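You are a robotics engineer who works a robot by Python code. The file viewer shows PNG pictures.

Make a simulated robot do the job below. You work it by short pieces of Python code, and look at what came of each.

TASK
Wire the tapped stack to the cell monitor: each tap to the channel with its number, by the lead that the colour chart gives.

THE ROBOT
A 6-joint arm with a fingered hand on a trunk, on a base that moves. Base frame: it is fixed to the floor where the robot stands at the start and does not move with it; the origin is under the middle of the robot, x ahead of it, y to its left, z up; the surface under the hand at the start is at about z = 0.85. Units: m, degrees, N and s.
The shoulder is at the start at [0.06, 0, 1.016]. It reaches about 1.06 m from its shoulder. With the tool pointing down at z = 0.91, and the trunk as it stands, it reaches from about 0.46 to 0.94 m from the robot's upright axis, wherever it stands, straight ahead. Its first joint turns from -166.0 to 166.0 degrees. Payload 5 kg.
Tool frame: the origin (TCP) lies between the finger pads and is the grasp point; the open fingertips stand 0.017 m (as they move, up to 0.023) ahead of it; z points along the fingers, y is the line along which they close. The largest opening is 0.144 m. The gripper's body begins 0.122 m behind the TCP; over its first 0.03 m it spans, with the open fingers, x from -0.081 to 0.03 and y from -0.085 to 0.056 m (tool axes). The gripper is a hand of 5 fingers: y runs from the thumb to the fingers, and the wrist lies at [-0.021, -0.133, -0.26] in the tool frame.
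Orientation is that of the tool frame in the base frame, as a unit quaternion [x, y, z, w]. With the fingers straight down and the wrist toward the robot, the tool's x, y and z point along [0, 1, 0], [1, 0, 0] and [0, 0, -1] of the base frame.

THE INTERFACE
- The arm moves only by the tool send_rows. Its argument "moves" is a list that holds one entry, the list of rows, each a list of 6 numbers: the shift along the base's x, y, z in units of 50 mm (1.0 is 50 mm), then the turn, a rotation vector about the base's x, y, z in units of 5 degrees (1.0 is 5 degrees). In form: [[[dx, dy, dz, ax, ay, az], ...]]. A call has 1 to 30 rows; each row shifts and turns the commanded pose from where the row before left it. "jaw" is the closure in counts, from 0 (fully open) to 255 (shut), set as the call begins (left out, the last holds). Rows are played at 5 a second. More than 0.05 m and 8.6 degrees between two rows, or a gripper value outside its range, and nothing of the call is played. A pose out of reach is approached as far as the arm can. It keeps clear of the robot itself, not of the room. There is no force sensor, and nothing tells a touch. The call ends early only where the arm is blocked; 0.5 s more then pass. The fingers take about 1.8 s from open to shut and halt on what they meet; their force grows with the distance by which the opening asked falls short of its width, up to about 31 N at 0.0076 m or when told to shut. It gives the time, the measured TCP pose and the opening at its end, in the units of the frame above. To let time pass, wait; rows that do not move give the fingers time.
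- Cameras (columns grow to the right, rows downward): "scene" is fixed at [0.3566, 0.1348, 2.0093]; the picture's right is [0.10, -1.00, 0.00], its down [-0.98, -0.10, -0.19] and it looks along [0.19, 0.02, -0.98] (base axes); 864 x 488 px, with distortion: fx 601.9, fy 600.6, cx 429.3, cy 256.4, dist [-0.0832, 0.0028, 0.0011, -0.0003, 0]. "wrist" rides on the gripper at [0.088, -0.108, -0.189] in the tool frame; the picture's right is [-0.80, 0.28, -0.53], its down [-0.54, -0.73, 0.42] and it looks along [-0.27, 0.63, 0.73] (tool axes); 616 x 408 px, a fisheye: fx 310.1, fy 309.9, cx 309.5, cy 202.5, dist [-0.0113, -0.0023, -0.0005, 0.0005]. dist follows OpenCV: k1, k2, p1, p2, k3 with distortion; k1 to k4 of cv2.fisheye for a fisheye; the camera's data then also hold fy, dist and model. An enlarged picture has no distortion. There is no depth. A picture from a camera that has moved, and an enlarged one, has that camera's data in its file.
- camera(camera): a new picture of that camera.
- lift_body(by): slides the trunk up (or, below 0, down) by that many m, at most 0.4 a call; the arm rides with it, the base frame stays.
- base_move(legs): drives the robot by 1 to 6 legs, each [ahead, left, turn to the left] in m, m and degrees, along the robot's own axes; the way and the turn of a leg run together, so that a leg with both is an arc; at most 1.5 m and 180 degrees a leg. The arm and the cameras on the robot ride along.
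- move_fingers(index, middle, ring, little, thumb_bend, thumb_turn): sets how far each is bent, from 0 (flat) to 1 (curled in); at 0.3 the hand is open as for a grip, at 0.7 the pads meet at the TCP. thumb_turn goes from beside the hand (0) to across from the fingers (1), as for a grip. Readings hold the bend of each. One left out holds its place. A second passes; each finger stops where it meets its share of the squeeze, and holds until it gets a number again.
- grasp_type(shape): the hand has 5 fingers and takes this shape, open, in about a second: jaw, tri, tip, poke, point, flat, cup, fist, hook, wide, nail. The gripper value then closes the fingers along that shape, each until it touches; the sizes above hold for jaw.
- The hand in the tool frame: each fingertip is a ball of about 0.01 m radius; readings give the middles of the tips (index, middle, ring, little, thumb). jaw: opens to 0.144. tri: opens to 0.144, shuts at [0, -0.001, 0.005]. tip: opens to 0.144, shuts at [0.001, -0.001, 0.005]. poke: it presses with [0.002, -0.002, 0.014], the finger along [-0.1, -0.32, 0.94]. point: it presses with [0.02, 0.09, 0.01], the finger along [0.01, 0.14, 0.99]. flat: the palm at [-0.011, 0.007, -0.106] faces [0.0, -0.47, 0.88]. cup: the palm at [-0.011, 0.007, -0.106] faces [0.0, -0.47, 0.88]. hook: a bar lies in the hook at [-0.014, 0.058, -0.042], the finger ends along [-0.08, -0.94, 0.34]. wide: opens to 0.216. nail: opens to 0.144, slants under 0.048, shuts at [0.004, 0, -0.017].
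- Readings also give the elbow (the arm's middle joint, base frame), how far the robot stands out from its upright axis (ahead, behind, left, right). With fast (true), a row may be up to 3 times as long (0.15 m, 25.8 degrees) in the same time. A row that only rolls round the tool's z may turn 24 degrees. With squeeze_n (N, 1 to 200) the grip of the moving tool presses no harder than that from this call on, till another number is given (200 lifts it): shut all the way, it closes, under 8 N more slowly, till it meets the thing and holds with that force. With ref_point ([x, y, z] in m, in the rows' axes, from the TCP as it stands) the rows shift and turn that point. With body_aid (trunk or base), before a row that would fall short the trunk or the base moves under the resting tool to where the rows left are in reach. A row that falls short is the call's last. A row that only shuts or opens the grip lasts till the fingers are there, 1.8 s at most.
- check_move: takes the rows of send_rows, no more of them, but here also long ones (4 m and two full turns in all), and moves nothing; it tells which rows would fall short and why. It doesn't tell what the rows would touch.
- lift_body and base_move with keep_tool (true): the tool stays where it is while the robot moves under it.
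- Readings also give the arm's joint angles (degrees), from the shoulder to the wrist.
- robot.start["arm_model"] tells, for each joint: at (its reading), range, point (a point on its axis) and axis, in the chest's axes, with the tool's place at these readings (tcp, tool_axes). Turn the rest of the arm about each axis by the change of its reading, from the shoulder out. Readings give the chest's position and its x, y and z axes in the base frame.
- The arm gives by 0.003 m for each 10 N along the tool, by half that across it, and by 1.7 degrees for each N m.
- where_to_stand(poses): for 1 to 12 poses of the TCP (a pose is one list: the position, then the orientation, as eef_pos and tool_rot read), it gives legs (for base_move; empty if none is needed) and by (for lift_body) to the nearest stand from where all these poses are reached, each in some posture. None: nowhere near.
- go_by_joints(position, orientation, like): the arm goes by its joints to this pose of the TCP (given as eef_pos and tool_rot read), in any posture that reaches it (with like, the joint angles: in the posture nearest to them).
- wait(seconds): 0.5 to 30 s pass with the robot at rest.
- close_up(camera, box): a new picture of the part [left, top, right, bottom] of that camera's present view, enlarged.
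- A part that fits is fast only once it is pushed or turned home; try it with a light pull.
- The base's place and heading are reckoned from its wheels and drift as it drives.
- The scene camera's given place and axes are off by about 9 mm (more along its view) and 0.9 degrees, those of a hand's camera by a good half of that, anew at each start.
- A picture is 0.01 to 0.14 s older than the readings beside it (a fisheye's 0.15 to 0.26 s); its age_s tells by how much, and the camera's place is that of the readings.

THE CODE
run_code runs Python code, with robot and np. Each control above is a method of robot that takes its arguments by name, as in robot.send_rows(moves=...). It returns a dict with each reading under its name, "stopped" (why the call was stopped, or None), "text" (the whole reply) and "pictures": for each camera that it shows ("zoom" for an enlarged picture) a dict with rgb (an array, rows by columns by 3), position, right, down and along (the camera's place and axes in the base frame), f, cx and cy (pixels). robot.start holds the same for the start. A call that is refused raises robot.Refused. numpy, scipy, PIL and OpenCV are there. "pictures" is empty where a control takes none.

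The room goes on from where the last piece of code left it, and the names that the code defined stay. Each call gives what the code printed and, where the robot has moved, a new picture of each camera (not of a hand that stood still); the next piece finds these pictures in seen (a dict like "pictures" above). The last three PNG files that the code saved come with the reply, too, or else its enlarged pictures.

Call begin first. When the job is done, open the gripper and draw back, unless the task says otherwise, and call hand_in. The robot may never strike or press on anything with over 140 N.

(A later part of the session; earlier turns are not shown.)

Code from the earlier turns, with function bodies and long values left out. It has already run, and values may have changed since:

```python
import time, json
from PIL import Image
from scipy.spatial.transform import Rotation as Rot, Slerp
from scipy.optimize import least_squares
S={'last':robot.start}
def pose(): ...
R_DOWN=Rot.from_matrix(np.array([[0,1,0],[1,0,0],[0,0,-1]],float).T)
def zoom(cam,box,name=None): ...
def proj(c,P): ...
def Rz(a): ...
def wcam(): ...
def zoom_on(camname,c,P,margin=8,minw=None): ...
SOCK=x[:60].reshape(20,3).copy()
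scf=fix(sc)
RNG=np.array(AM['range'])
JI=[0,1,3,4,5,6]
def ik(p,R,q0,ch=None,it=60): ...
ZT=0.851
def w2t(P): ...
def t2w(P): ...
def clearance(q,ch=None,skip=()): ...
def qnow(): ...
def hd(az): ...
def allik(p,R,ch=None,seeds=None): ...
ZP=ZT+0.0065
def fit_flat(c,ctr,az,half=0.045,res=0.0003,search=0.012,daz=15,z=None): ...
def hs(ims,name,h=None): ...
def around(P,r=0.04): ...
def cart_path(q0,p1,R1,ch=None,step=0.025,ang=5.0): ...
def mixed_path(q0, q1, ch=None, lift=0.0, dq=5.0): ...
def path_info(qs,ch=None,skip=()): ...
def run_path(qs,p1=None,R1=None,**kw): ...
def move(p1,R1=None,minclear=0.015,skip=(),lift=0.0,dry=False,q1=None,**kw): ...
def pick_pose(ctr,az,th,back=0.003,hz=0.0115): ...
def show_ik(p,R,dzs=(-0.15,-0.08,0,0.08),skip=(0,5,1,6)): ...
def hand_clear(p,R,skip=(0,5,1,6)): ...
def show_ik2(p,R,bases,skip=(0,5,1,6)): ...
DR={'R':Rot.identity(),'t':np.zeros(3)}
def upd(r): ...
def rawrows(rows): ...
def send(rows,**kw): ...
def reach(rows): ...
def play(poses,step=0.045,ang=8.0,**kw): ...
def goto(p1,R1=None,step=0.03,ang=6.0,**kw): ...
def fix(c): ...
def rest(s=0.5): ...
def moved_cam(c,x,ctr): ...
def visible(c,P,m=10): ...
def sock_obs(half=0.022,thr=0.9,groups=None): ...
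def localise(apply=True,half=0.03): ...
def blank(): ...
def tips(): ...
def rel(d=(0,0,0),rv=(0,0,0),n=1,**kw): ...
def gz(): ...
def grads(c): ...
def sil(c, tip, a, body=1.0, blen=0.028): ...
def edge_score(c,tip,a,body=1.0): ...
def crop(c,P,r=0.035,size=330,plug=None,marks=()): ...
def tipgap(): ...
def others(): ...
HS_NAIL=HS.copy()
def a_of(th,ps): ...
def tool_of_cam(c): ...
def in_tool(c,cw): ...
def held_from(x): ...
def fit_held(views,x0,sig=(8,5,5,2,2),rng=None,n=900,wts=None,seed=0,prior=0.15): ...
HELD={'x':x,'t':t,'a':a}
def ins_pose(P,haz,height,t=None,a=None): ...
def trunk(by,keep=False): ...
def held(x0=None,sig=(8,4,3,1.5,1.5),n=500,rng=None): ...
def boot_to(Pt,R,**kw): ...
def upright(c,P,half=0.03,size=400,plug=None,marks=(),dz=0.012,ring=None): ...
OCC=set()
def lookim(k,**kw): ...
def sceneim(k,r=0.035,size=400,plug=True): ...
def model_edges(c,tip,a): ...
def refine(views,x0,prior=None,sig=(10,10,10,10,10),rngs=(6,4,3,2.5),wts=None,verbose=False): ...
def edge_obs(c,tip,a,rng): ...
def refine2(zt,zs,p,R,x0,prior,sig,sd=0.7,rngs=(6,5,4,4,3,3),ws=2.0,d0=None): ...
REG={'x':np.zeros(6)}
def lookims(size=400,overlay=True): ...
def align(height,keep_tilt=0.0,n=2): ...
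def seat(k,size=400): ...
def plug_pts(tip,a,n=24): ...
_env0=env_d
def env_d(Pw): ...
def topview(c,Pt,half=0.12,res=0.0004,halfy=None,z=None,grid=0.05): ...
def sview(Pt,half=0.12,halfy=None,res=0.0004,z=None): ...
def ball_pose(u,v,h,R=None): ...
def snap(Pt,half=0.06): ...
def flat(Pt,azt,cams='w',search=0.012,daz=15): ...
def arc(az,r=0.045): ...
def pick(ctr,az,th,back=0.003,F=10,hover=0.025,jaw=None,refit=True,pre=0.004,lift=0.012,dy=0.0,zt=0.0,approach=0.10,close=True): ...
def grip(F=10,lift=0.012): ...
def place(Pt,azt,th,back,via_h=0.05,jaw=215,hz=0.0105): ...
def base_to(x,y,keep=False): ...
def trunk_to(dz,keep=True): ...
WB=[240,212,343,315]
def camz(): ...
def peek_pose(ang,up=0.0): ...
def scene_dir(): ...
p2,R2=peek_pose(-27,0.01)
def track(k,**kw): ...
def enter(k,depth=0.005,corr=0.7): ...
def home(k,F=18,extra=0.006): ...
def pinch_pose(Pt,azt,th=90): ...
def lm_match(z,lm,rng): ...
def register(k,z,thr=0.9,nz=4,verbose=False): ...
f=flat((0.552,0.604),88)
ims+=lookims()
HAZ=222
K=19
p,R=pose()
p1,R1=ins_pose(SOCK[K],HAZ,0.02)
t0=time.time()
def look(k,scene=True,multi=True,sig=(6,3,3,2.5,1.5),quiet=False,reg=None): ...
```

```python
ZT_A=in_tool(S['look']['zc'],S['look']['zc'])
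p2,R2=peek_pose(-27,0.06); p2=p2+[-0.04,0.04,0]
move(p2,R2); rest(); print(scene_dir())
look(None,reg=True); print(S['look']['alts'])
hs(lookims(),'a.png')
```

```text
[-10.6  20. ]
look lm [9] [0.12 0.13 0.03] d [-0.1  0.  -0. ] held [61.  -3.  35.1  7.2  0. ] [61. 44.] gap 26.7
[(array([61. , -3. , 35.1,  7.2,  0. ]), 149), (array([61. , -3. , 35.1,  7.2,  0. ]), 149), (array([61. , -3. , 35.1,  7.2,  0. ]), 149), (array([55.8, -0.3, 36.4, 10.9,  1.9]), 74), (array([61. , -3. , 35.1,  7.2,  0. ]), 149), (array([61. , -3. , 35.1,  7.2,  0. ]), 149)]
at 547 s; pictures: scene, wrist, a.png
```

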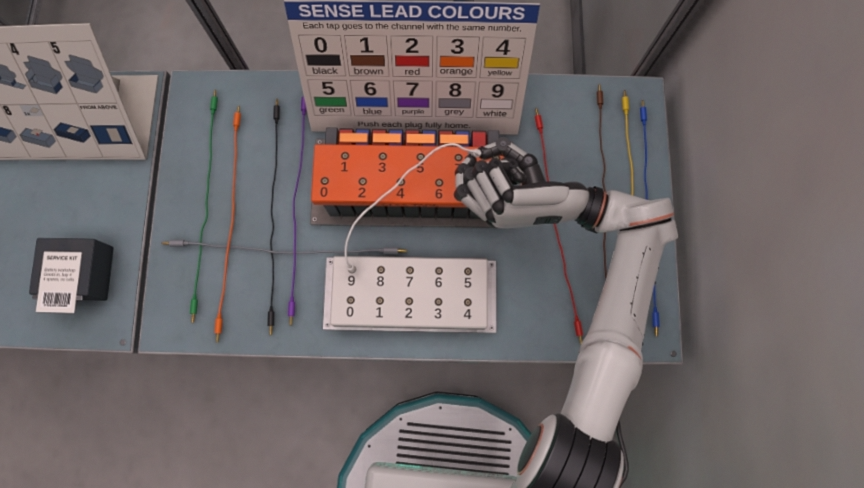

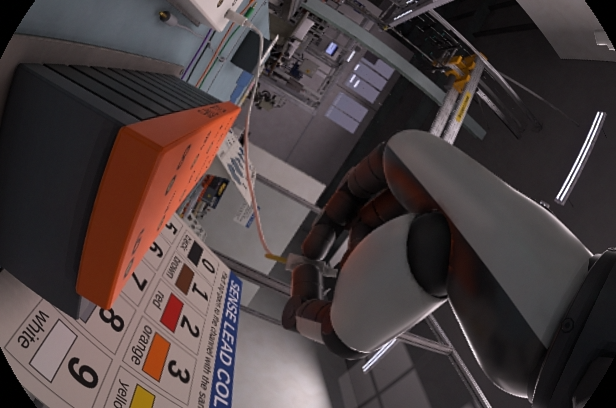

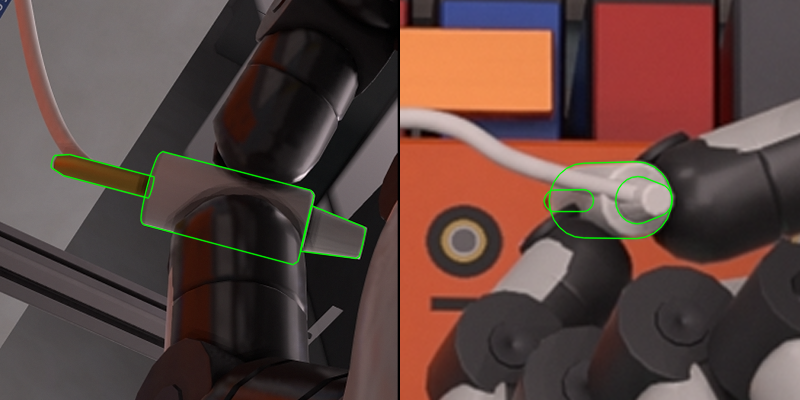

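```python
def resid(c,x):
    t,a=held_from(x); o=edge_obs(c,t,a,3); P=model_edges(c,t,a)[0]; r=((o[0]-proj(c,P))*o[1]).sum(1)
    return {int(g):(round(float(np.median(r[(o[3]==g)&(o[2]>0.2)])),2),int(((o[3]==g)&(o[2]>0.2)).sum())) for g in np.unique(o[3]) if ((o[3]==g)&(o[2]>0.2)).any()}
GT=[(S['look']['zt'],HELD['x'].copy()),(ZT_A,HELD['x'].copy())]
for c,x in GT: print(resid(c,x))
def track(k,wide=False,**kw):
    if wide:
        z=fix(zoom('wrist',WB)); zt=in_tool(z,z); x=HELD['x']; best=max(((edge_score(zt,*held_from(x+[dt,0,da,0,dy])),dt,da,dy) for dt in (-6,-3,0,3,6) for da in np.arange(-7,2.1,0.35) for dy in (-0.7,-0.35,0,0.35,0.7)))
        if best[0]>edge_score(zt,*held_from(x))+0.3: HELD['x']=x+[best[1],0,best[2],0,best[3]]
    return look(k,scene=False,multi=False,sig=(1.0,0.02,2,0.02,1.0),**kw)
p1,R1=ins_pose(SOCK[K],HAZ,0.02); move(p1,R1); rest(); track(K)
align(0.004); track(K)
align(0.002,keep_tilt=1,n=1); track(K)
hs(lookims(),'a.png')
```

```text
{0: (0.41, 26), 1: (0.02, 4), 3: (0.26, 19), 4: (-0.16, 13), 5: (-0.48, 8), 6: (0.24, 10), 7: (2.63, 5)}
{0: (-1.37, 7), 1: (-0.32, 3), 2: (-0.17, 2), 3: (0.56, 15), 4: (-1.42, 13), 5: (0.07, 11), 6: (0.61, 6), 7: (-0.61, 5)}
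look lm [27] [0.04 0.09 0.04] d [0. 0. 0.] held [62.5 -3.  35.2  7.2  0.1] [53.] gap 26.7 | err [-0.2 -0.4 19. ] far,left [-0.5  0.1] tilt [-0.9 -0.9]
look lm [22] [0.05 0.14 0.04] d [0. 0. 0.] held [62.7 -3.  35.1  7.2  0. ] [56.] gap 26.7 | err [-0.5 -0.   4.1] far,left [-0.2  0.4] tilt [-0.3 -0.1]
look lm [22] [0.05 0.12 0.04] d [0. 0. 0.] held [62.5 -3.  35.2  7.2  0.1] [55.] gap 26.7 | err [0.6 0.9 2.1] far,left [ 1.1 -0.3] tilt [-0.2 -0. ]
at 551 s; pictures: scene, wrist, a.png
```

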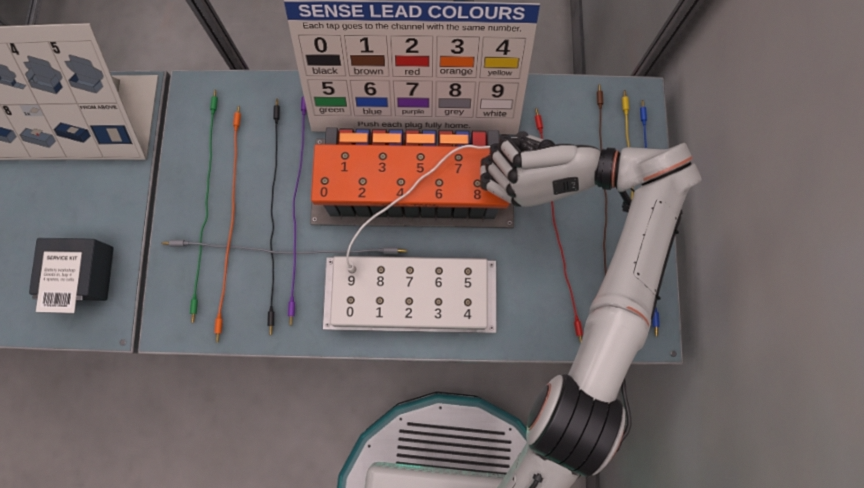

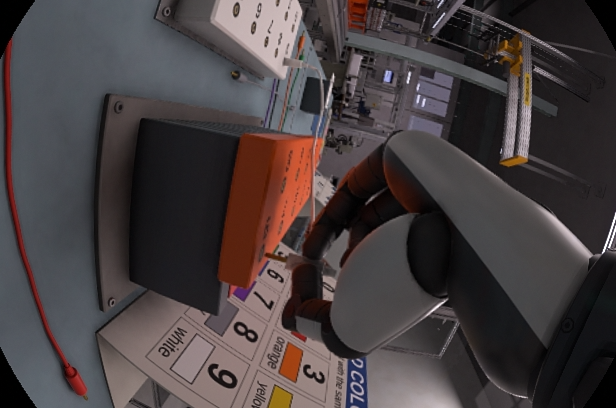

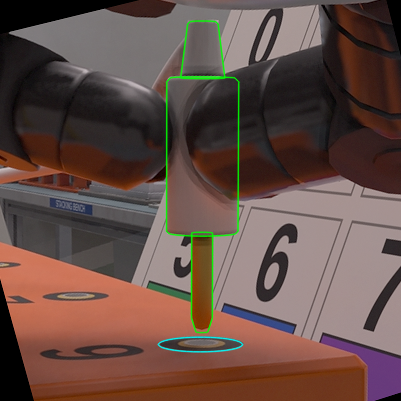

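```python
def center(k,h=0.002,tol=0.00045,tries=3):
    for i in range(tries):
        e=S['look']['e']
        if np.hypot(e[0],e[1])<tol and abs(e[2]-h)<0.001: return True
        rel([-0.8*e[0],-0.8*e[1],h-e[2]]); rest(); track(k)
    return False
def probe(k,depth=0.0025):
    e=S['look']['e']; x0=HELD['x'].copy()
    rel([-0.5*e[0],-0.5*e[1],-depth-e[2]],n=3); rest(); e,a=track(k,wide=True)
    ok=e[2]<-0.0016 and S['look']['sc'][0]>35 and abs(HELD['x'][2]-x0[2])<0.6
    print('probe',ok); return ok
center(K); ok=probe(K)
hs(lookims()+lookims(overlay=False),'a.png')
```

```text
look lm [22] [0.05 0.12 0.04] d [0. 0. 0.] held [62.5 -3.  35.2  7.2  0.1] [56.] gap 26.7 | err [-0.2  0.3  2.1] far,left [0.2 0.3] tilt [-0.2 -0. ]
look lm [19] [0.05 0.12 0.04] d [0. 0. 0.] held [57.1 -3.  34.9  7.2  0.6] [33.] gap 26.7 | err [ 2.   3.5 -1.7] far,left [ 4.  -0.6] tilt [3.8 3.6]
probe False
at 554 s; pictures: scene, wrist, a.png
```

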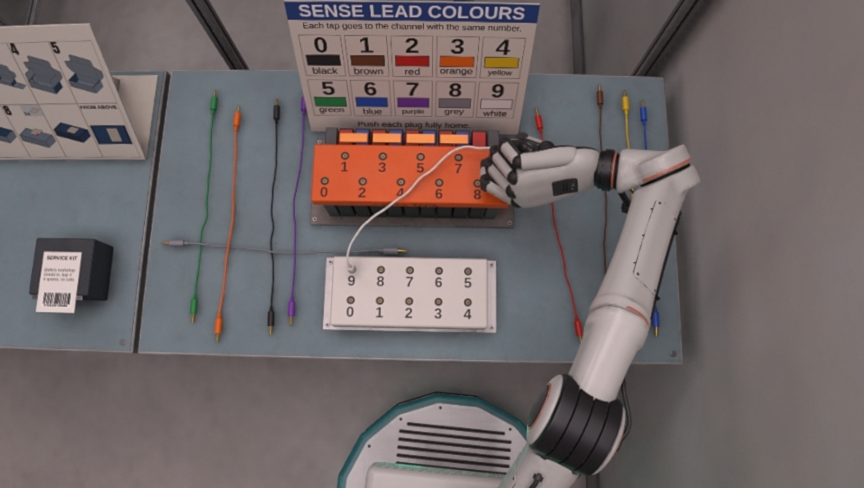

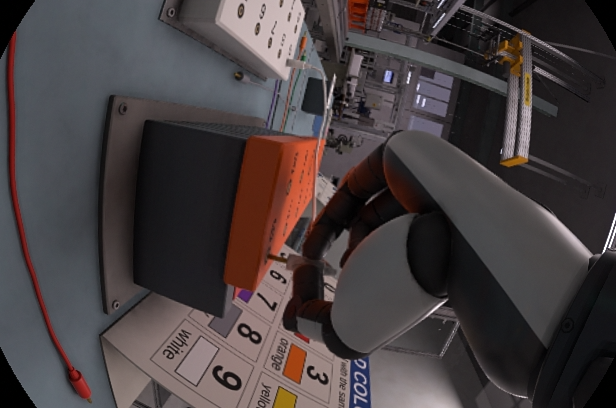

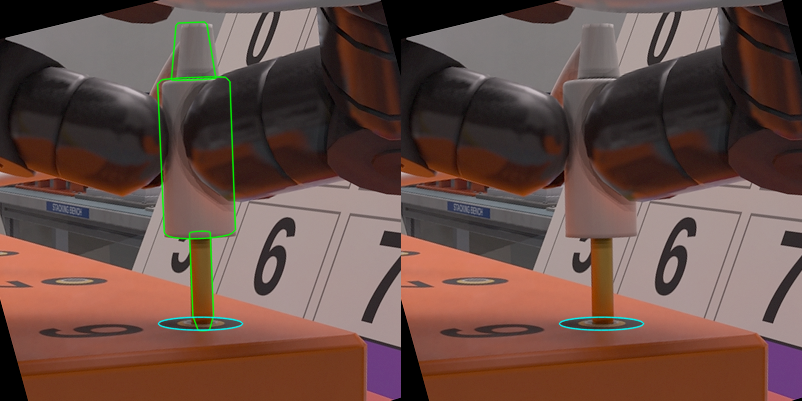

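```python
_me=model_edges; HIDE={'s':-9}
def model_edges(c,tip,a):
    P,N,Wt,G=_me(c,tip,a)
    if HIDE['s']>-1: Wt=Wt*(((tip-P)@a*1000)>HIDE['s']+1.5)
    return P,N,Wt,G
def track(k,wide=False,quiet=False):
    z=fix(zoom('wrist',WB)); zc,js,xr=register(k,z); zt=in_tool(z,z); p,R=tool_of_cam(zc); x0=HELD['x'].copy()
    HIDE['s']=-((p+R@HELD['t'])-SOCK[k])[2]*1000; sig=np.array((1.0,0.02,3,0.02,1.0))
    rs=[refine2(zt,None,p,R,x0+[0,0,da,0,0],x0,sig,rngs=(5,4,3,3)) for da in ((0,-0.8,-1.6,-2.5,-3.5,-5) if wide else (0,))]
    HIDE['s']=-9
    x,sc_,tot=max(rs,key=lambda r:r[2]); t,a=held_from(x[:5]); HELD.update(x=x[:5],t=t,a=a)
    tip=p+R@t; a=R@a; e=tip-SOCK[k]; v=SOCK[k]-zc['position']; v[2]=0; v/=np.linalg.norm(v); l=np.cross([0,0,1],v)
    if not quiet: print('track lm',js[:1],REG['sd'].max(),'held',np.round(x[:5],1),np.round(sc_),'gap',tipgap(),'| far,left,z',np.round([e@v*1000,e@l*1000,e[2]*1000],1),'tilt',np.round(np.degrees(a[:2]),1))
    S['look']=dict(zc=zc,zs=None,zt=zt,tip=tip,a=a,e=e,v=v,l=l,p=p,R=R,k=k,sc=sc_)
    return e,a
HELD['x']=np.array([62.5,-3,35.2,7.2,0.1]); HELD['t'],HELD['a']=held_from(HELD['x'])
e,a=track(K,True); ims=lookims()
if e[2]<-0.0016 and S['look']['sc'][0]>40:
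    rel([0,0,-0.003],n=2); rest(); track(K,True); ims+=lookims()
hs(ims,'a.png')
```

```text
track lm [19] 0.12 held [60.5 -3.  34.8  7.2  0.1] [45.] gap 26.7 | far,left,z [ 2.  -0.2 -2.1] tilt [1.3 1.3]
track lm [18] 0.15 held [61.  -3.  34.4  7.2  0.2] [43.] gap 26.5 | far,left,z [ 1.3 -0.3 -4.5] tilt [0.9 1. ]
at 555 s; pictures: scene, wrist, a.png
```

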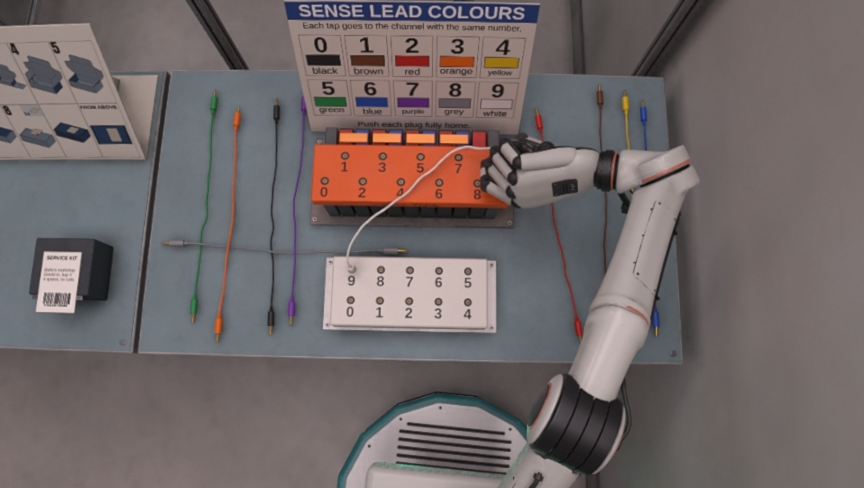

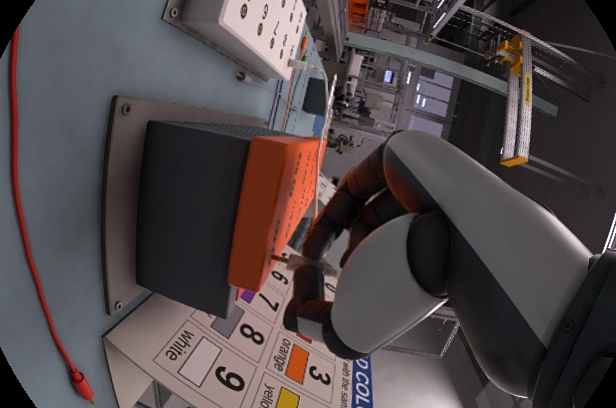

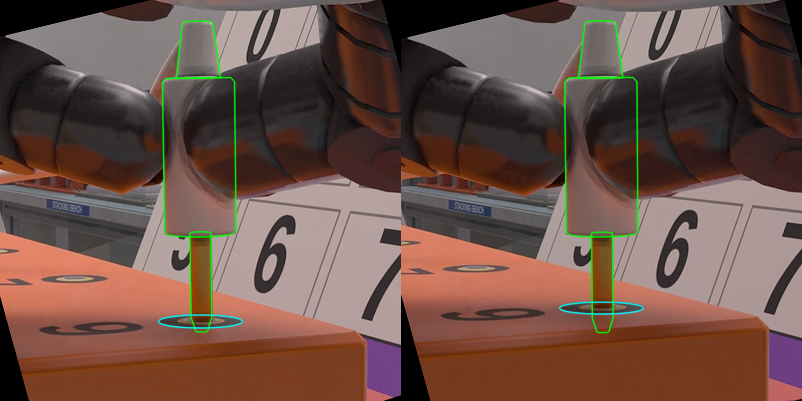

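```python
def push_home(k,F=16,maxn=7):
    rel(squeeze_n=F); last=S['look']['e'][2]; ims=[]; stall=0
    for i in range(maxn):
        e=S['look']['e']; step=0.0045 if e[2]>-0.0105 else 0.003
        rel([0,0,-step],n=2); rest(); e,a=track(k,True)
        if tipgap()<21.5 or S['look']['sc'][0]<12: print('LOST?'); break
        if e[2]<-0.0172: print('home'); break
        last=e[2]
    return e[2]
push_home(K)
hs(lookims()+lookims(overlay=False),'a.png')
```

```text
track lm [17] 0.16 held [61.  -3.  34.2  7.2  0.2] [40.] gap 25.8 | far,left,z [ 1.1 -0.2 -8.5] tilt [0.9 1. ]
track lm [12] 0.18 held [61.5 -3.  34.1  7.2  0.2] [38.] gap 24.9 | far,left,z [  0.9  -0.1 -11.5] tilt [0.6 0.7]
track lm [11] 0.17 held [62.6 -3.  33.6  7.2  0.4] [37.] gap 24.2 | far,left,z [  0.6  -0.2 -12.7] tilt [-0.2  0. ]
track lm [10] 0.18 held [61.9 -3.  32.9  7.2  0.4] [37.] gap 24.2 | far,left,z [  0.7   0.  -14.1] tilt [0.3 0.4]
track lm [9] 0.48 held [61.7 -3.  33.   7.2  0.3] [25.] gap 24.6 | far,left,z [  1.    0.2 -18.7] tilt [0.4 0.5]
home
at 562 s; pictures: scene, wrist, a.png
```

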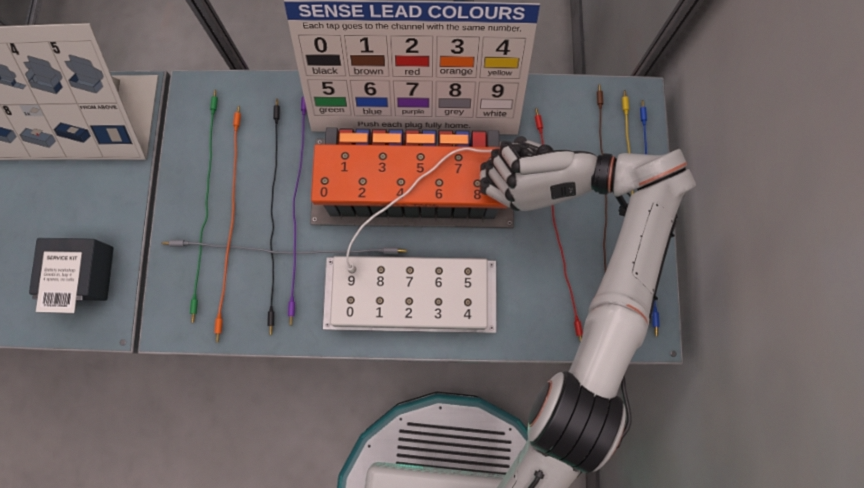

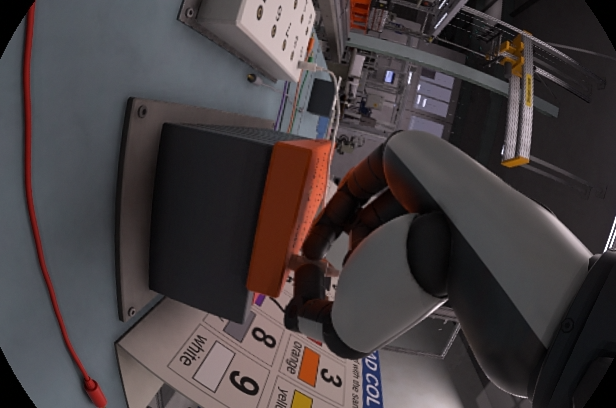

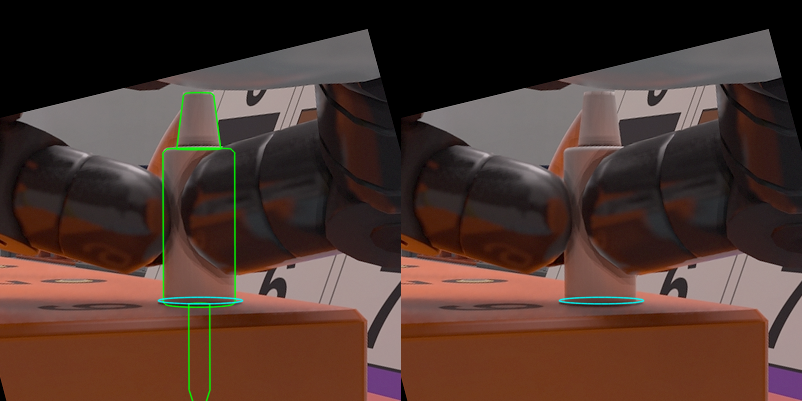

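```python
def release(k,haz,jaw=218,back=0.03,up=0.03):
    rel([0,0,0.002]); rel(jaw=jaw,squeeze_n=9); rest()
    rel(hd(haz)*0.015+[0,0,0.004],n=3); rel(hd(haz)*(back-0.015)+[0,0,up],n=3); rest(); OCC.add(k)
    return seat(k,330)
ims=list(release(K,HAZ))
rel([0,0,0.06],n=3)
move([0.5,-0.12,1.17],Rz(10)*R_DOWN); rest()
hs(ims,'a.png')
Image.fromarray(sview((0.68,0.33),0.36,0.3,res=0.0008)).save('b.png')
```

```text
seat view 19 [29, 29] [1.2 1.2 0.1]
at 578 s; pictures: scene, wrist, a.png, b.png
```

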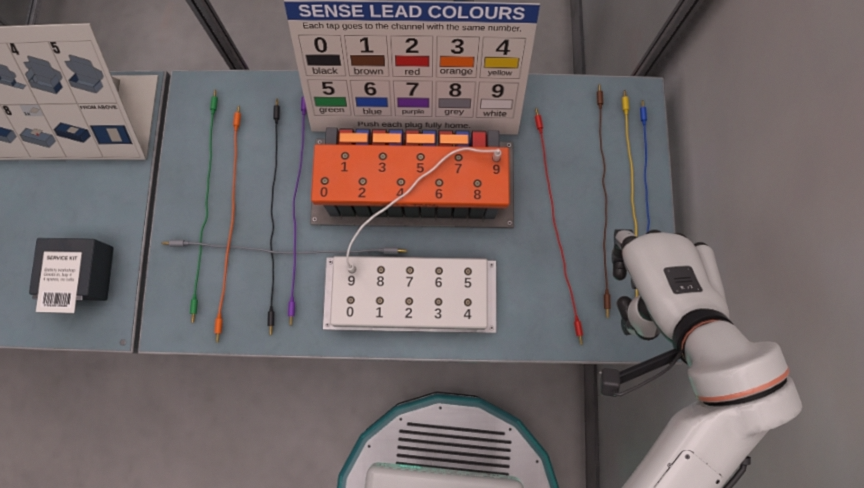

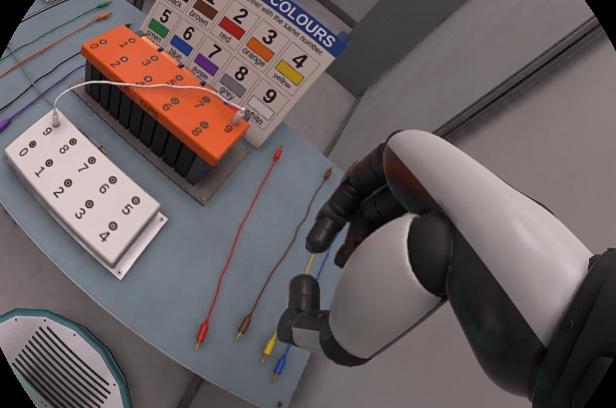

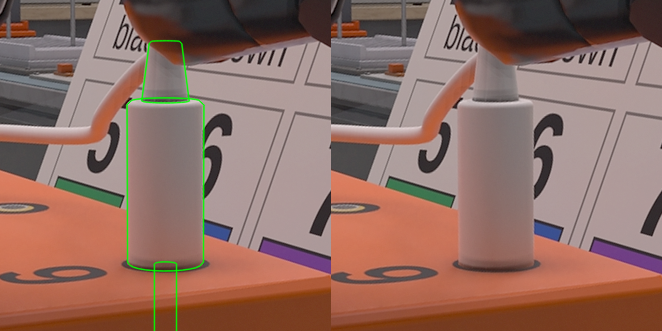

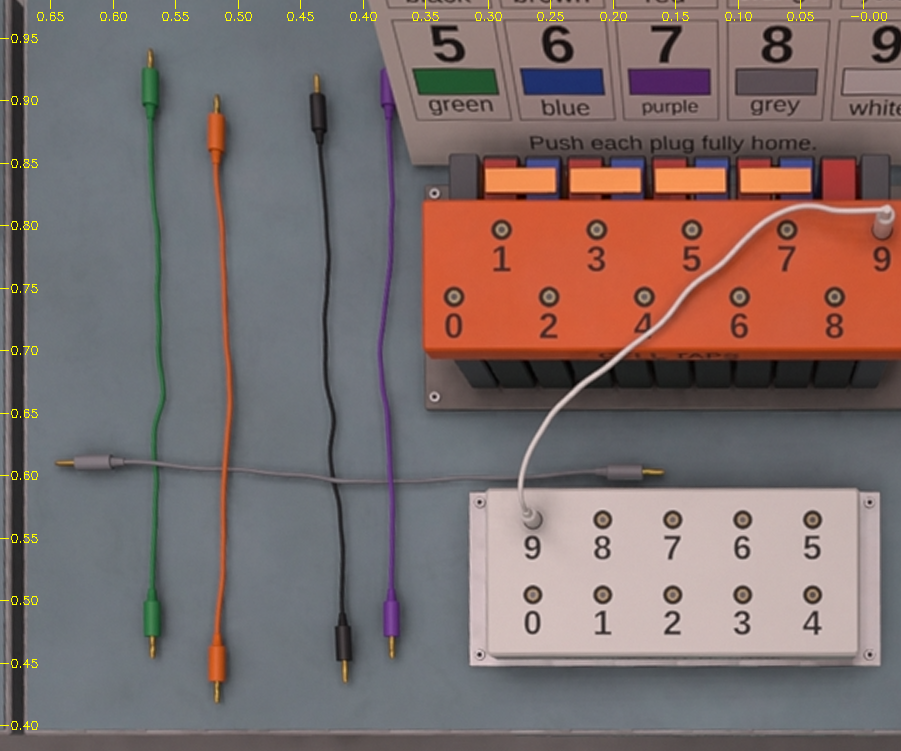

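```python
def dense(H):
    ex=[]
    for a,b in ((0,1),(1,2),(2,3),(5,6),(6,7),(7,8),(10,11),(12,13),(14,15)):
        for t in (0.33,0.67): 
            s=H[a]*(1-t)+H[b]*t; s[3]=min(H[a,3],H[b,3]) if a!=7 else s[3]; ex.append(s)
    ex+=[(-0.012,-0.005,-0.067,0.01),(-0.035,-0.01,-0.079,0.01),(-0.052,-0.011,-0.088,0.01)]
    return np.vstack([H,ex])
HD=dense(HS_NAIL.copy())
tN,aN=held_from([61,-3,34,7.3,0])
def ins_clear(k,h,occ):
    p,R=ins_pose(SOCK[k],h,-0.018,tN,aN); H=p+R.apply(HD[:,:3]); best=1
    for j in occ:
        d=H-SOCK[j]; r=np.hypot(d[:,0],d[:,1])
        v=np.minimum(np.hypot(np.maximum(r-0.0065,0),np.maximum(d[:,2]-0.028,0)),np.hypot(np.maximum(r-0.003,0),np.maximum(d[:,2]-0.042,0)))-HD[:,3]; best=min(best,v.min())
    D=_env0(H); other=D['stack' if k<10 else 'mon']-HD[:,3]
    return min(best,other.min(),(D['sign']-HD[:,3]).min())
def spans(k,occ,thr=0.005):
    hs_=np.arange(70,275,5); c=np.array([ins_clear(k,h,occ) for h in hs_]); out=[]; s=None
    for h,v in list(zip(hs_,c))+[(275,-1)]:
        if v>=thr and s is None: s=h
        if v<thr and s is not None: out.append((int(s),int(h-5),int(1000*c[(hs_>=s)&(hs_<h)].max()))); s=None
    return out
for order in ([7,3,8,6,5,4,2,1,0],[7,8,6,5,4,3,2,1,0],[7,6,3,8,5,4,2,1,0]):
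    occ={9,19}; print(order)
    for n in order:
        a=spans(n,occ); occ.add(n); b=spans(n+10,occ); occ.add(n+10); print('  ',n,'mon',a,'stack',b)
```

```text
[7, 3, 8, 6, 5, 4, 2, 1, 0]
   7 mon [(85, 105, 14), (135, 265, 73)] stack [(70, 185, 60), (260, 270, 14)]
   3 mon [(70, 70, 8), (120, 270, 71)] stack [(70, 270, 102)]
   8 mon [(70, 75, 7), (95, 130, 14), (240, 255, 10)] stack [(70, 75, 9), (135, 230, 39)]
   6 mon [(195, 220, 14)] stack [(70, 80, 13), (110, 185, 35)]
   5 mon [(215, 270, 41)] stack [(80, 120, 20), (185, 185, 5)]
   4 mon [(120, 130, 10), (195, 265, 32)] stack [(70, 75, 9), (135, 185, 24)]
   2 mon [(120, 175, 26)] stack [(70, 185, 46)]
   1 mon [(120, 175, 26)] stack [(70, 120, 41), (185, 185, 5)]
   0 mon [(105, 175, 32)] stack [(70, 185, 46)]
[7, 8, 6, 5, 4, 3, 2, 1, 0]
   7 mon [(85, 105, 14), (135, 265, 73)] stack [(70, 185, 60), (260, 270, 14)]
   8 mon [(70, 75, 7), (95, 130, 14), (240, 255, 10)] stack [(70, 75, 9), (135, 230, 39)]
   6 mon [(95, 105, 10), (195, 270, 40)] stack [(70, 185, 46)]
   5 mon [(95, 105, 10), (195, 270, 42)] stack [(70, 120, 41), (185, 185, 5)]
   4 mon [(120, 265, 51)] stack [(70, 185, 46)]
   3 mon [(120, 175, 26), (240, 245, 8)] stack [(70, 120, 41), (185, 185, 5)]
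   2 mon [(120, 175, 26)] stack [(70, 185, 46)]
   1 mon [(120, 175, 26)] stack [(70, 120, 41), (185, 185, 5)]
   0 mon [(105, 175, 32)] stack [(70, 185, 46)]
[7, 6, 3, 8, 5, 4, 2, 1, 0]
   7 mon [(85, 105, 14), (135, 265, 73)] stack [(70, 185, 60), (260, 270, 14)]
   6 mon [(70, 75, 7), (95, 130, 14), (195, 270, 40)] stack [(70, 230, 51)]
   3 mon [(120, 265, 51)] stack [(70, 200, 93), (240, 260, 8)]
   8 mon [(70, 75, 7), (95, 130, 14)] stack [(180, 230, 24)]
   5 mon [(215, 270, 41)] stack [(80, 120, 20), (185, 185, 5)]
   4 mon [(120, 130, 10), (195, 265, 32)] stack [(70, 75, 9), (135, 185, 24)]
   2 mon [(120, 175, 26)] stack [(70, 185, 46)]
   1 mon [(120, 175, 26)] stack [(70, 120, 41), (185, 185, 5)]
   0 mon [(105, 175, 32)] stack [(70, 185, 46)]
at 578 s; pictures: none, as the robot has not moved
```

```python
def stance(poses,bases=None,trunks=(-0.15,-0.07,0,0.08,0.15),top=6):
    cp=S['last']['chest position']; bases=bases or [(round(cp[0],3),round(cp[1],3)),(-0.1,0.15),(-0.1,0.3),(0,0.2),(-0.1,0.0),(0,0)]
    out=[]
    for b in bases:
        for dz in trunks:
            ch=(np.array([b[0],b[1],1.016+dz]),np.eye(3)); sols=[]
            for p,R in poses:
                seeds=[[0,20,0,90,a,s*70,c] for s in (1,-1) for a,c in ((-90,30),(-70,130),(70,140),(40,-70),(0,0),(100,-120))]
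                qq=[]
                for s in seeds:
                    s=np.array(s,float); s[0]=-np.degrees(np.arctan2(p[1]-b[1],p[0]-b[0]-0.06)); q,ok=ik(p,R,s,ch,35)
                    if ok and abs(q[5])>20 and np.minimum(q-RNG[:,0],RNG[:,1]-q)[JI].min()>6 and q[3]>25 and abs(q[5])<140 and not any(np.abs(q-o).max()<3 for o in qq) and clearance(q,ch,skip=list(range(20)))[0]>0.004: qq.append(q)
                sols.append(qq)
                if not qq: break
            if not all(sols) or len(sols)<len(poses): continue
            for sg in (1,-1):
                qs=[[q for q in qq if q[5]*sg>0] for qq in sols]
                if not all(qs): continue
                qs=[q[0] for q in qs]; cost=sum(np.abs(a-b_)[4:].sum() for a,b_ in zip(qs,qs[1:]))+3*sum(max(0,40-abs(q[5])) for q in qs)+(40 if np.hypot(b[0]-cp[0],b[1]-cp[1])>0.02 else 0)+(30 if sg*qnow()[5]<0 else 0)
                out.append((round(cost),b,dz,[np.round(q[JI]).astype(int).tolist() for q in qs]))
    out.sort(key=lambda o:o[0])
    for o in out[:top]: print(o)
    return out
f=flat((0.486,0.377),180,'s'); PC,AZ=f[0],f[1]
print(hand_clear(*pick_pose(PC,AZ-4,59,0.005,0.0095)))
t0=time.time()
o=stance([pick_pose(PC,AZ-4,59,0.005,0.0095),ins_pose(t2w([0.55,0.56,1.23]),200,0,tN,aN),ins_pose(SOCK[7],200,-0.018,tN,aN)]); print(time.time()-t0)
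blank()
```

```text
flat s [0.4846 0.3767] az_t 180.5 score 9.7
(0.0045, 'table', 14)
(304, (-0.1, 0.3), -0.07, [[1, 40, 74, -104, -119, 133], [-14, -5, 87, -105, -64, 65], [35, 24, 102, -80, -100, 16]])
(305, (-0.1, 0.3), 0, [[1, 45, 76, -108, -111, 124], [-14, -7, 99, -100, -59, 52], [35, 30, 104, -81, -96, 7]])
(309, (-0.1, 0.3), 0.08, [[1, 52, 76, -112, -103, 116], [-14, -6, 109, -92, -54, 37], [35, 39, 103, -81, -93, -3]])
(309, (-0.1, 0.3), 0.15, [[2, 60, 74, -114, -97, 110], [-14, -3, 117, -83, -51, 22], [35, 48, 101, -80, -90, -10]])
(321, (-0.1, 0.3), -0.15, [[1, 37, 69, -95, -131, 145], [-14, 0, 70, -108, -73, 79], [35, 19, 97, -79, -105, 27]])
(346, (0, 0.2), 0, [[-9, 32, 99, -110, -94, 116], [-34, -15, 106, -117, -39, 63], [32, 14, 130, -79, -90, -5]])
16.541417598724365
at 578 s; pictures: z.png
```

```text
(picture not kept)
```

```python
def raw_pose(p,R): Ri=DR['R'].inv(); return Ri.apply(np.array(p)-DR['t']),Ri*R
def joints_to(p,R,like):
    pr,Rr=raw_pose(p,R)
    r=upd(robot.go_by_joints(position=[float(x) for x in pr],orientation=[float(x) for x in Rr.as_quat()],like=[float(x) for x in like]))
    if r['stopped']: print('STOPPED',r['stopped'])
    print('joints',r['joint angles'])
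def localise(apply=True):
    REG['x']=np.zeros(6); ctr=pose()[0]
    obs=sock_obs(0.03,0.92); obs=[o for o in obs if o[1] not in OCC]
    def f(x): return np.r_[np.concatenate([(proj(moved_cam(z,x,ctr),SOCK[k])[0]-uv)/0.4 for z,k,uv,Q in obs]),x[2]/0.001,x[3:5]/0.001]
    if len(obs)<3: print('localise: too few'); return
    s=least_squares(f,np.zeros(6),x_scale=0.001,loss='soft_l1'); x=s.x
    print('localise n',len(obs),'shift mm',np.round(x[:3]*1000,1),'deg',np.round(np.degrees(x[3:]),2),'rms',round(float(np.sqrt(np.mean(s.fun**2))),2))
    if apply:
        R=Rot.from_rotvec([0,0,x[5]]); DR['t']=R.apply(DR['t']-ctr)+ctr+np.r_[x[:2],0]; DR['R']=R*DR['R']; upd(S['raw'])
def other_branch():
    p,R=pose(); q=qnow(); c=[x for x in allik(p,R) if x[5]*q[5]<0]; print('alt',c)
    c.sort(key=lambda x:np.abs(x-q).sum()); q1=c[0]
    cl=min((clearance(q+(q1-q)*t) for t in np.linspace(0,1,25)),key=lambda c:c[0]); print('sweep clear',cl)
    if cl[0]>0.05: joints_to(p,R,q1)
    else: raise RuntimeError('not clear')
move([0.52,0.1,1.2],Rz(0)*R_DOWN)
base_to(-0.08,0.28)
move([0.52,0.2,1.22],Rz(15)*R_DOWN); rest(); localise(); print(qnow())
other_branch(); blank()
```

```text
base [-0.079  0.283  1.018]
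localise n 17 shift mm [ 0.1 -0.9  0.1] deg [ 0.02  0.02 -0.12] rms 0.27
[ 18.7  -0.3   0.   80.5  -2.5  81.6 -58.8]
alt [array([  18.6454,   -0.2574,    0.    ,   80.4909, -135.9734,  -81.4997,  167.8853])]
sweep clear (0.2669, 'stack', 1)
joints [18.9, -0.1, 0.0, 80.2, -135.4, -81.9, 167.9]
at 595 s; pictures: scene, wrist, z.png
```

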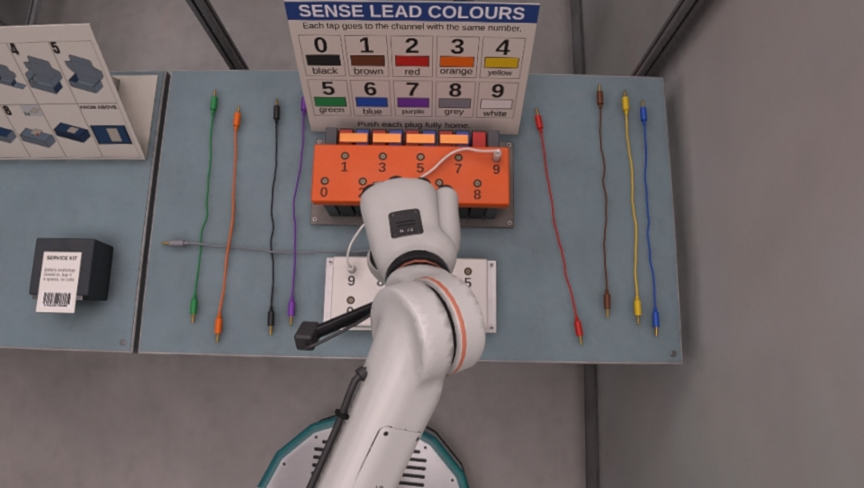

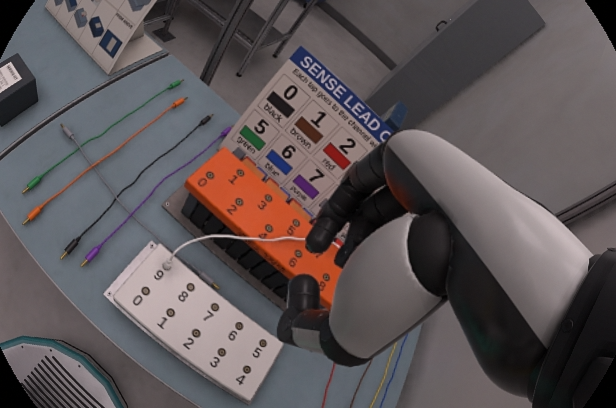

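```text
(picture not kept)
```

```python
def pick(ctr,az,th,back=0.004,F=9,hover=0.025,jaw=220,refit=True,pre=0.004,lift=0.012,dy=0.0,zt=0.0,approach=0.10,close=True,daz=-4):
    if jaw: rel(jaw=jaw)
    p1,R1=pick_pose(ctr,az+daz,th,back,hz=0.0095+zt); ims=[]
    if approach: move(p1+[0,0,approach],R1)
    move(p1+[0,0,hover],R1,minclear=0.003); rest()
    if refit:
        z=fix(zoom_on('wrist',fix(wcam()),around(np.r_[ctr[:2],ZP+zt]),3,103)); f=fit_flat(z,ctr,az,search=0.006,daz=6,z=ZP+zt)
        print('refit shift mm',np.round((f[0]-np.r_[ctr[:2],ZP+zt])*1000,1),'daz',round(f[1]-az,1),'score',round(f[2],1)); ims.append(f[3])
        if f[2]>5.5: ctr,az=f[0],f[1]
        pc,Rc=tool_of_cam(z)
    else: pc,Rc,_=camz()
    p1,R1=pick_pose(ctr,az+daz,th,back,hz=0.0095+zt); p1=p1+R1.apply([0,dy,0]); S['pick']=(p1,R1,ctr,az,th,back)
    rv=(R1*Rot.from_matrix(Rc).inv()).as_rotvec(degrees=True)
    rel(p1+[0,0,0.012]-pc,rv,n=3); rel([0,0,-0.012-pre],n=4); rest()
    print('down',np.round((pose()[0]-p1)*1000,1)); ims.append(gz()['rgb'])
    if close: ims+=grip(F,lift)
    return ims
def grip(F=9,lift=0.012):
    p1,R1,ctr,az,th,back=S['pick']
    rel(jaw=255,squeeze_n=F); rest(0.8); g0=tipgap()
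    rel([0,0,lift+0.004],n=4); rest()
    ym=(tips()[0][1]+tips()[1][1])/2*1000
    HELD['x']=np.array([th-1,-4,31.5+back*1000,7.0,ym+1.5]); HELD['t'],HELD['a']=held_from(HELD['x'])
    print('grip gap',g0,tipgap(),'z',np.round((pose()[0]-p1)*1000,1))
    if th<75: look(None,scene=False); return lookims(330)
    return [gz()['rgb']]
ims=pick(PC,AZ,59,back=0.005,jaw=224,close=False)
hs(ims,'a.png',400)
```

```text
refit shift mm [-1.6  0.3  0. ] daz 0.0 score 9.1
down [ 3.9 -0.3 -0.8]
at 605 s; pictures: scene, wrist, a.png
```

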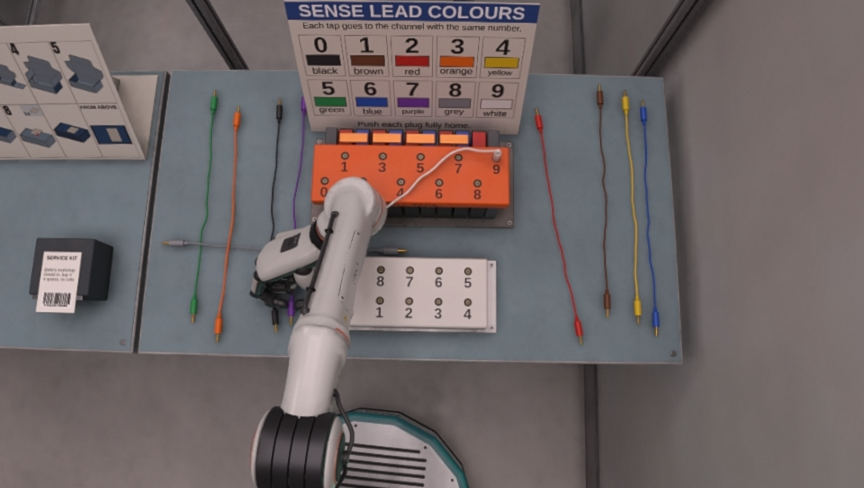

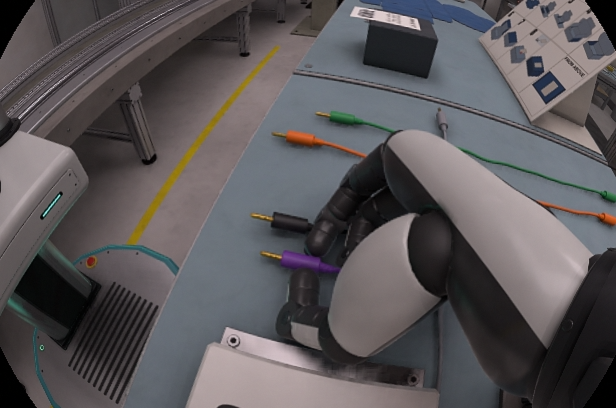

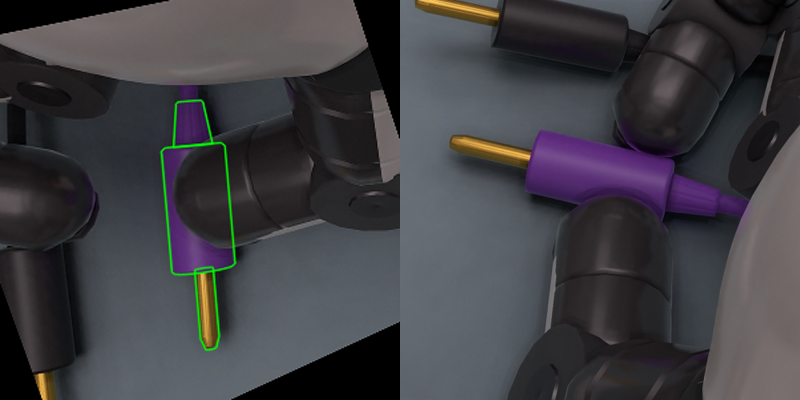

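```python
S['pick']=S['pick'][:5]+(0.0075,)
ims=grip(); ims.append(zoom('wrist',[200,160,400,360])['rgb']); hs(ims,'a.png',330)
```

```text
grip gap 28.4 28.6 z [ 3.8  0.6 10.5]
look lm []  d [0. 0. 0.] held [56.7 -6.5 40.2  6.9  0.5] [68.] gap 28.6
at 608 s; pictures: scene, wrist, a.png
```

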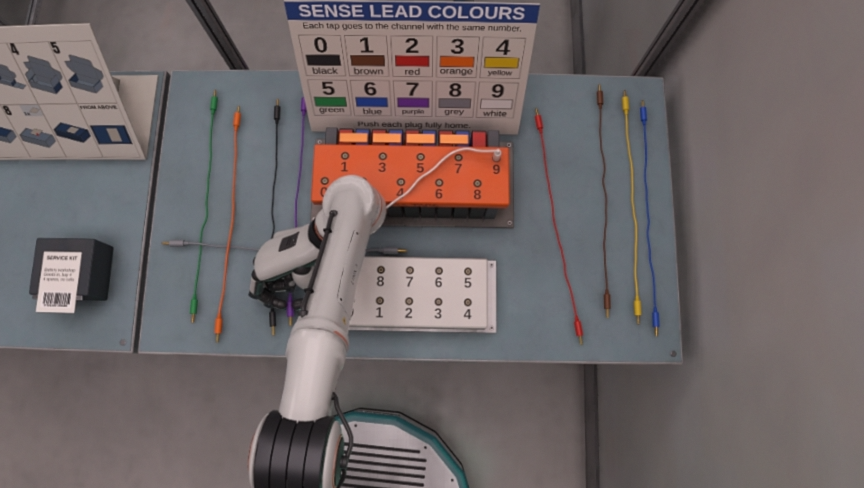

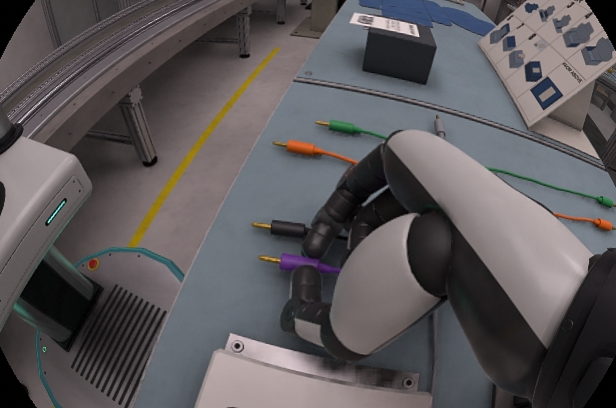

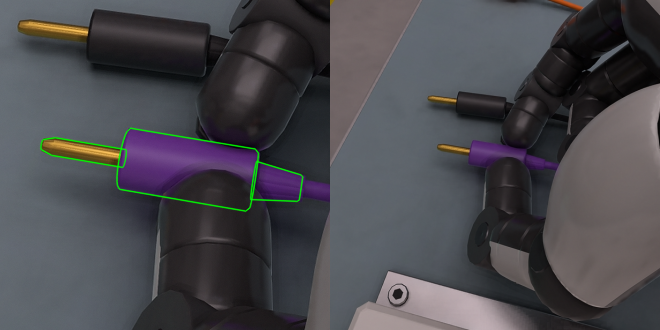

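```python
def Rins(h): return ins_pose(np.zeros(3),h,0)[1]
def boot_to(Pt,R,**kw): return move(t2w(Pt)-R.apply(HELD['t']-0.056*HELD['a']),R,**kw)
def boot_line(Pt,R=None,step=0.015): 
    R=R or pose()[1]; return goto(t2w(Pt)-R.apply(HELD['t']-0.056*HELD['a']),R,step=step,ang=5)
R0=pose()[1]; HAZ=200; K=7
boot_line([0.51,0.385,0.97])
Rm=Slerp([0,1],Rot.concatenate([R0,Rins(HAZ)]))
boot_line([0.51,0.44,1.10],Rm(0.5)); boot_line([0.53,0.52,1.20],Rm(1.0)); boot_line([0.54,0.55,1.265]); rest(1)
print(tipgap(),qnow())
Image.fromarray(sview((0.62,0.48),0.16,0.16,res=0.0007)).save('a.png')
```

```text
27.6 [-14.3  -9.1   0.  102.5 -98.5 -60.2  56. ]
at 618 s; pictures: scene, wrist, a.png
```

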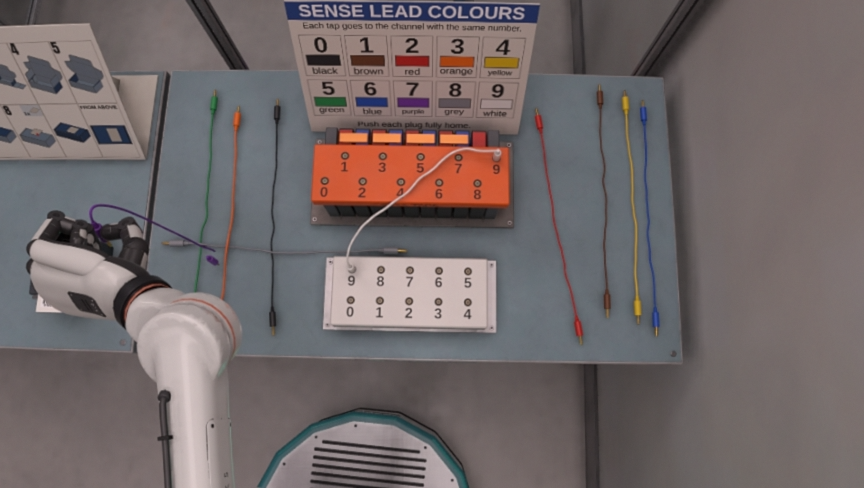

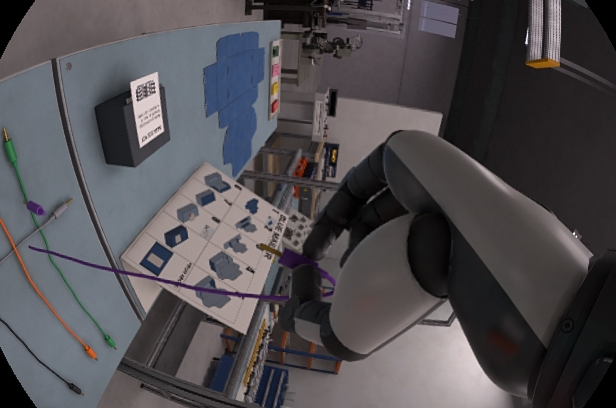

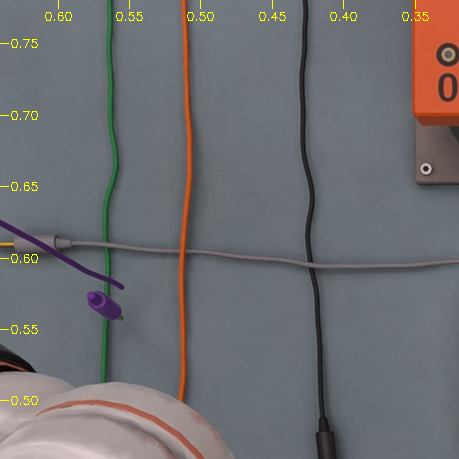

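```python
boot_line([0.53,0.535,1.245]); rest(1.5)
cw=fix(wcam()); zs=fix(zoom_on('scene',scf,around(t2w([0.56,0.53,0.88]),0.06),3)); zw=fix(zoom_on('wrist',cw,around(t2w([0.56,0.53,0.88]),0.06),3))
hs([topview(zs,(0.56,0.53),0.08,0.0004,grid=0.02),upright(zw,t2w([0.56,0.53,ZT]),half=0.07,dz=0.03,marks=[t2w([0.56,0.53,ZT])])],'a.png',400)
```

```text
at 624 s; pictures: scene, wrist, a.png
```

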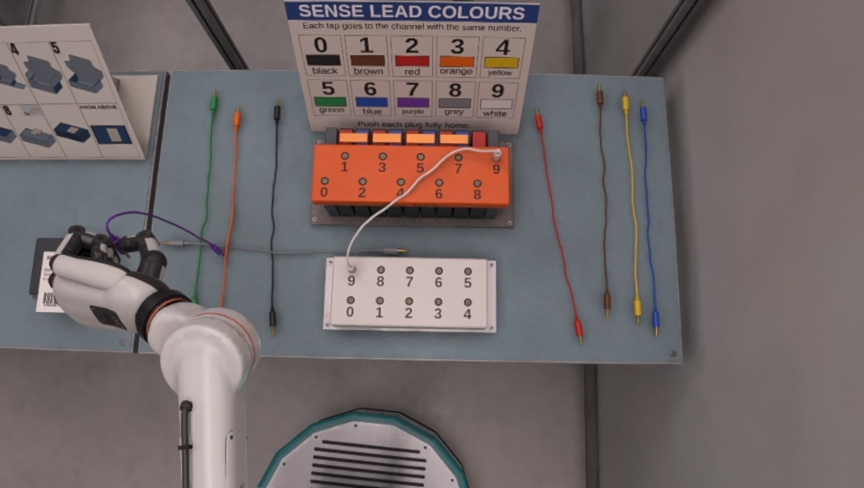

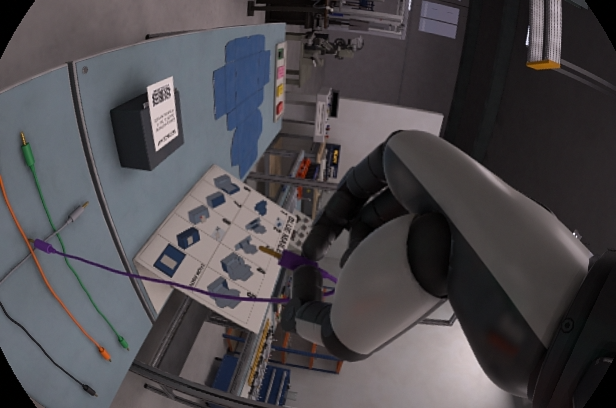

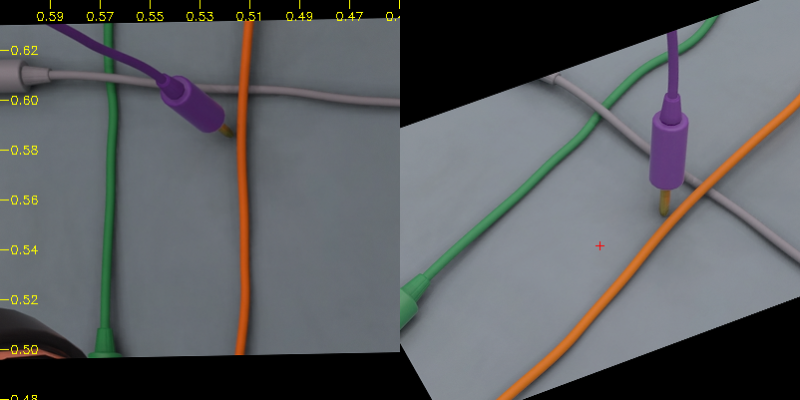

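```python
boot_line([0.525,0.533,1.258],step=0.008); boot_line([0.497,0.517,1.258],step=0.006); boot_line([0.497,0.515,1.241],step=0.006); rest(1)
ims=[sview((0.55,0.47),0.1,0.1,res=0.0006)]
for P in ([0.50,0.46,1.228],[0.505,0.40,1.203],[0.515,0.30,1.163],[0.535,0.21,1.10]): boot_line(P,step=0.014)
rest(); ims.append(sview((0.55,0.47),0.1,0.1,res=0.0006)); print(tipgap())
hs(ims,'a.png')
```

```text
27.1
at 638 s; pictures: scene, wrist, a.png
```

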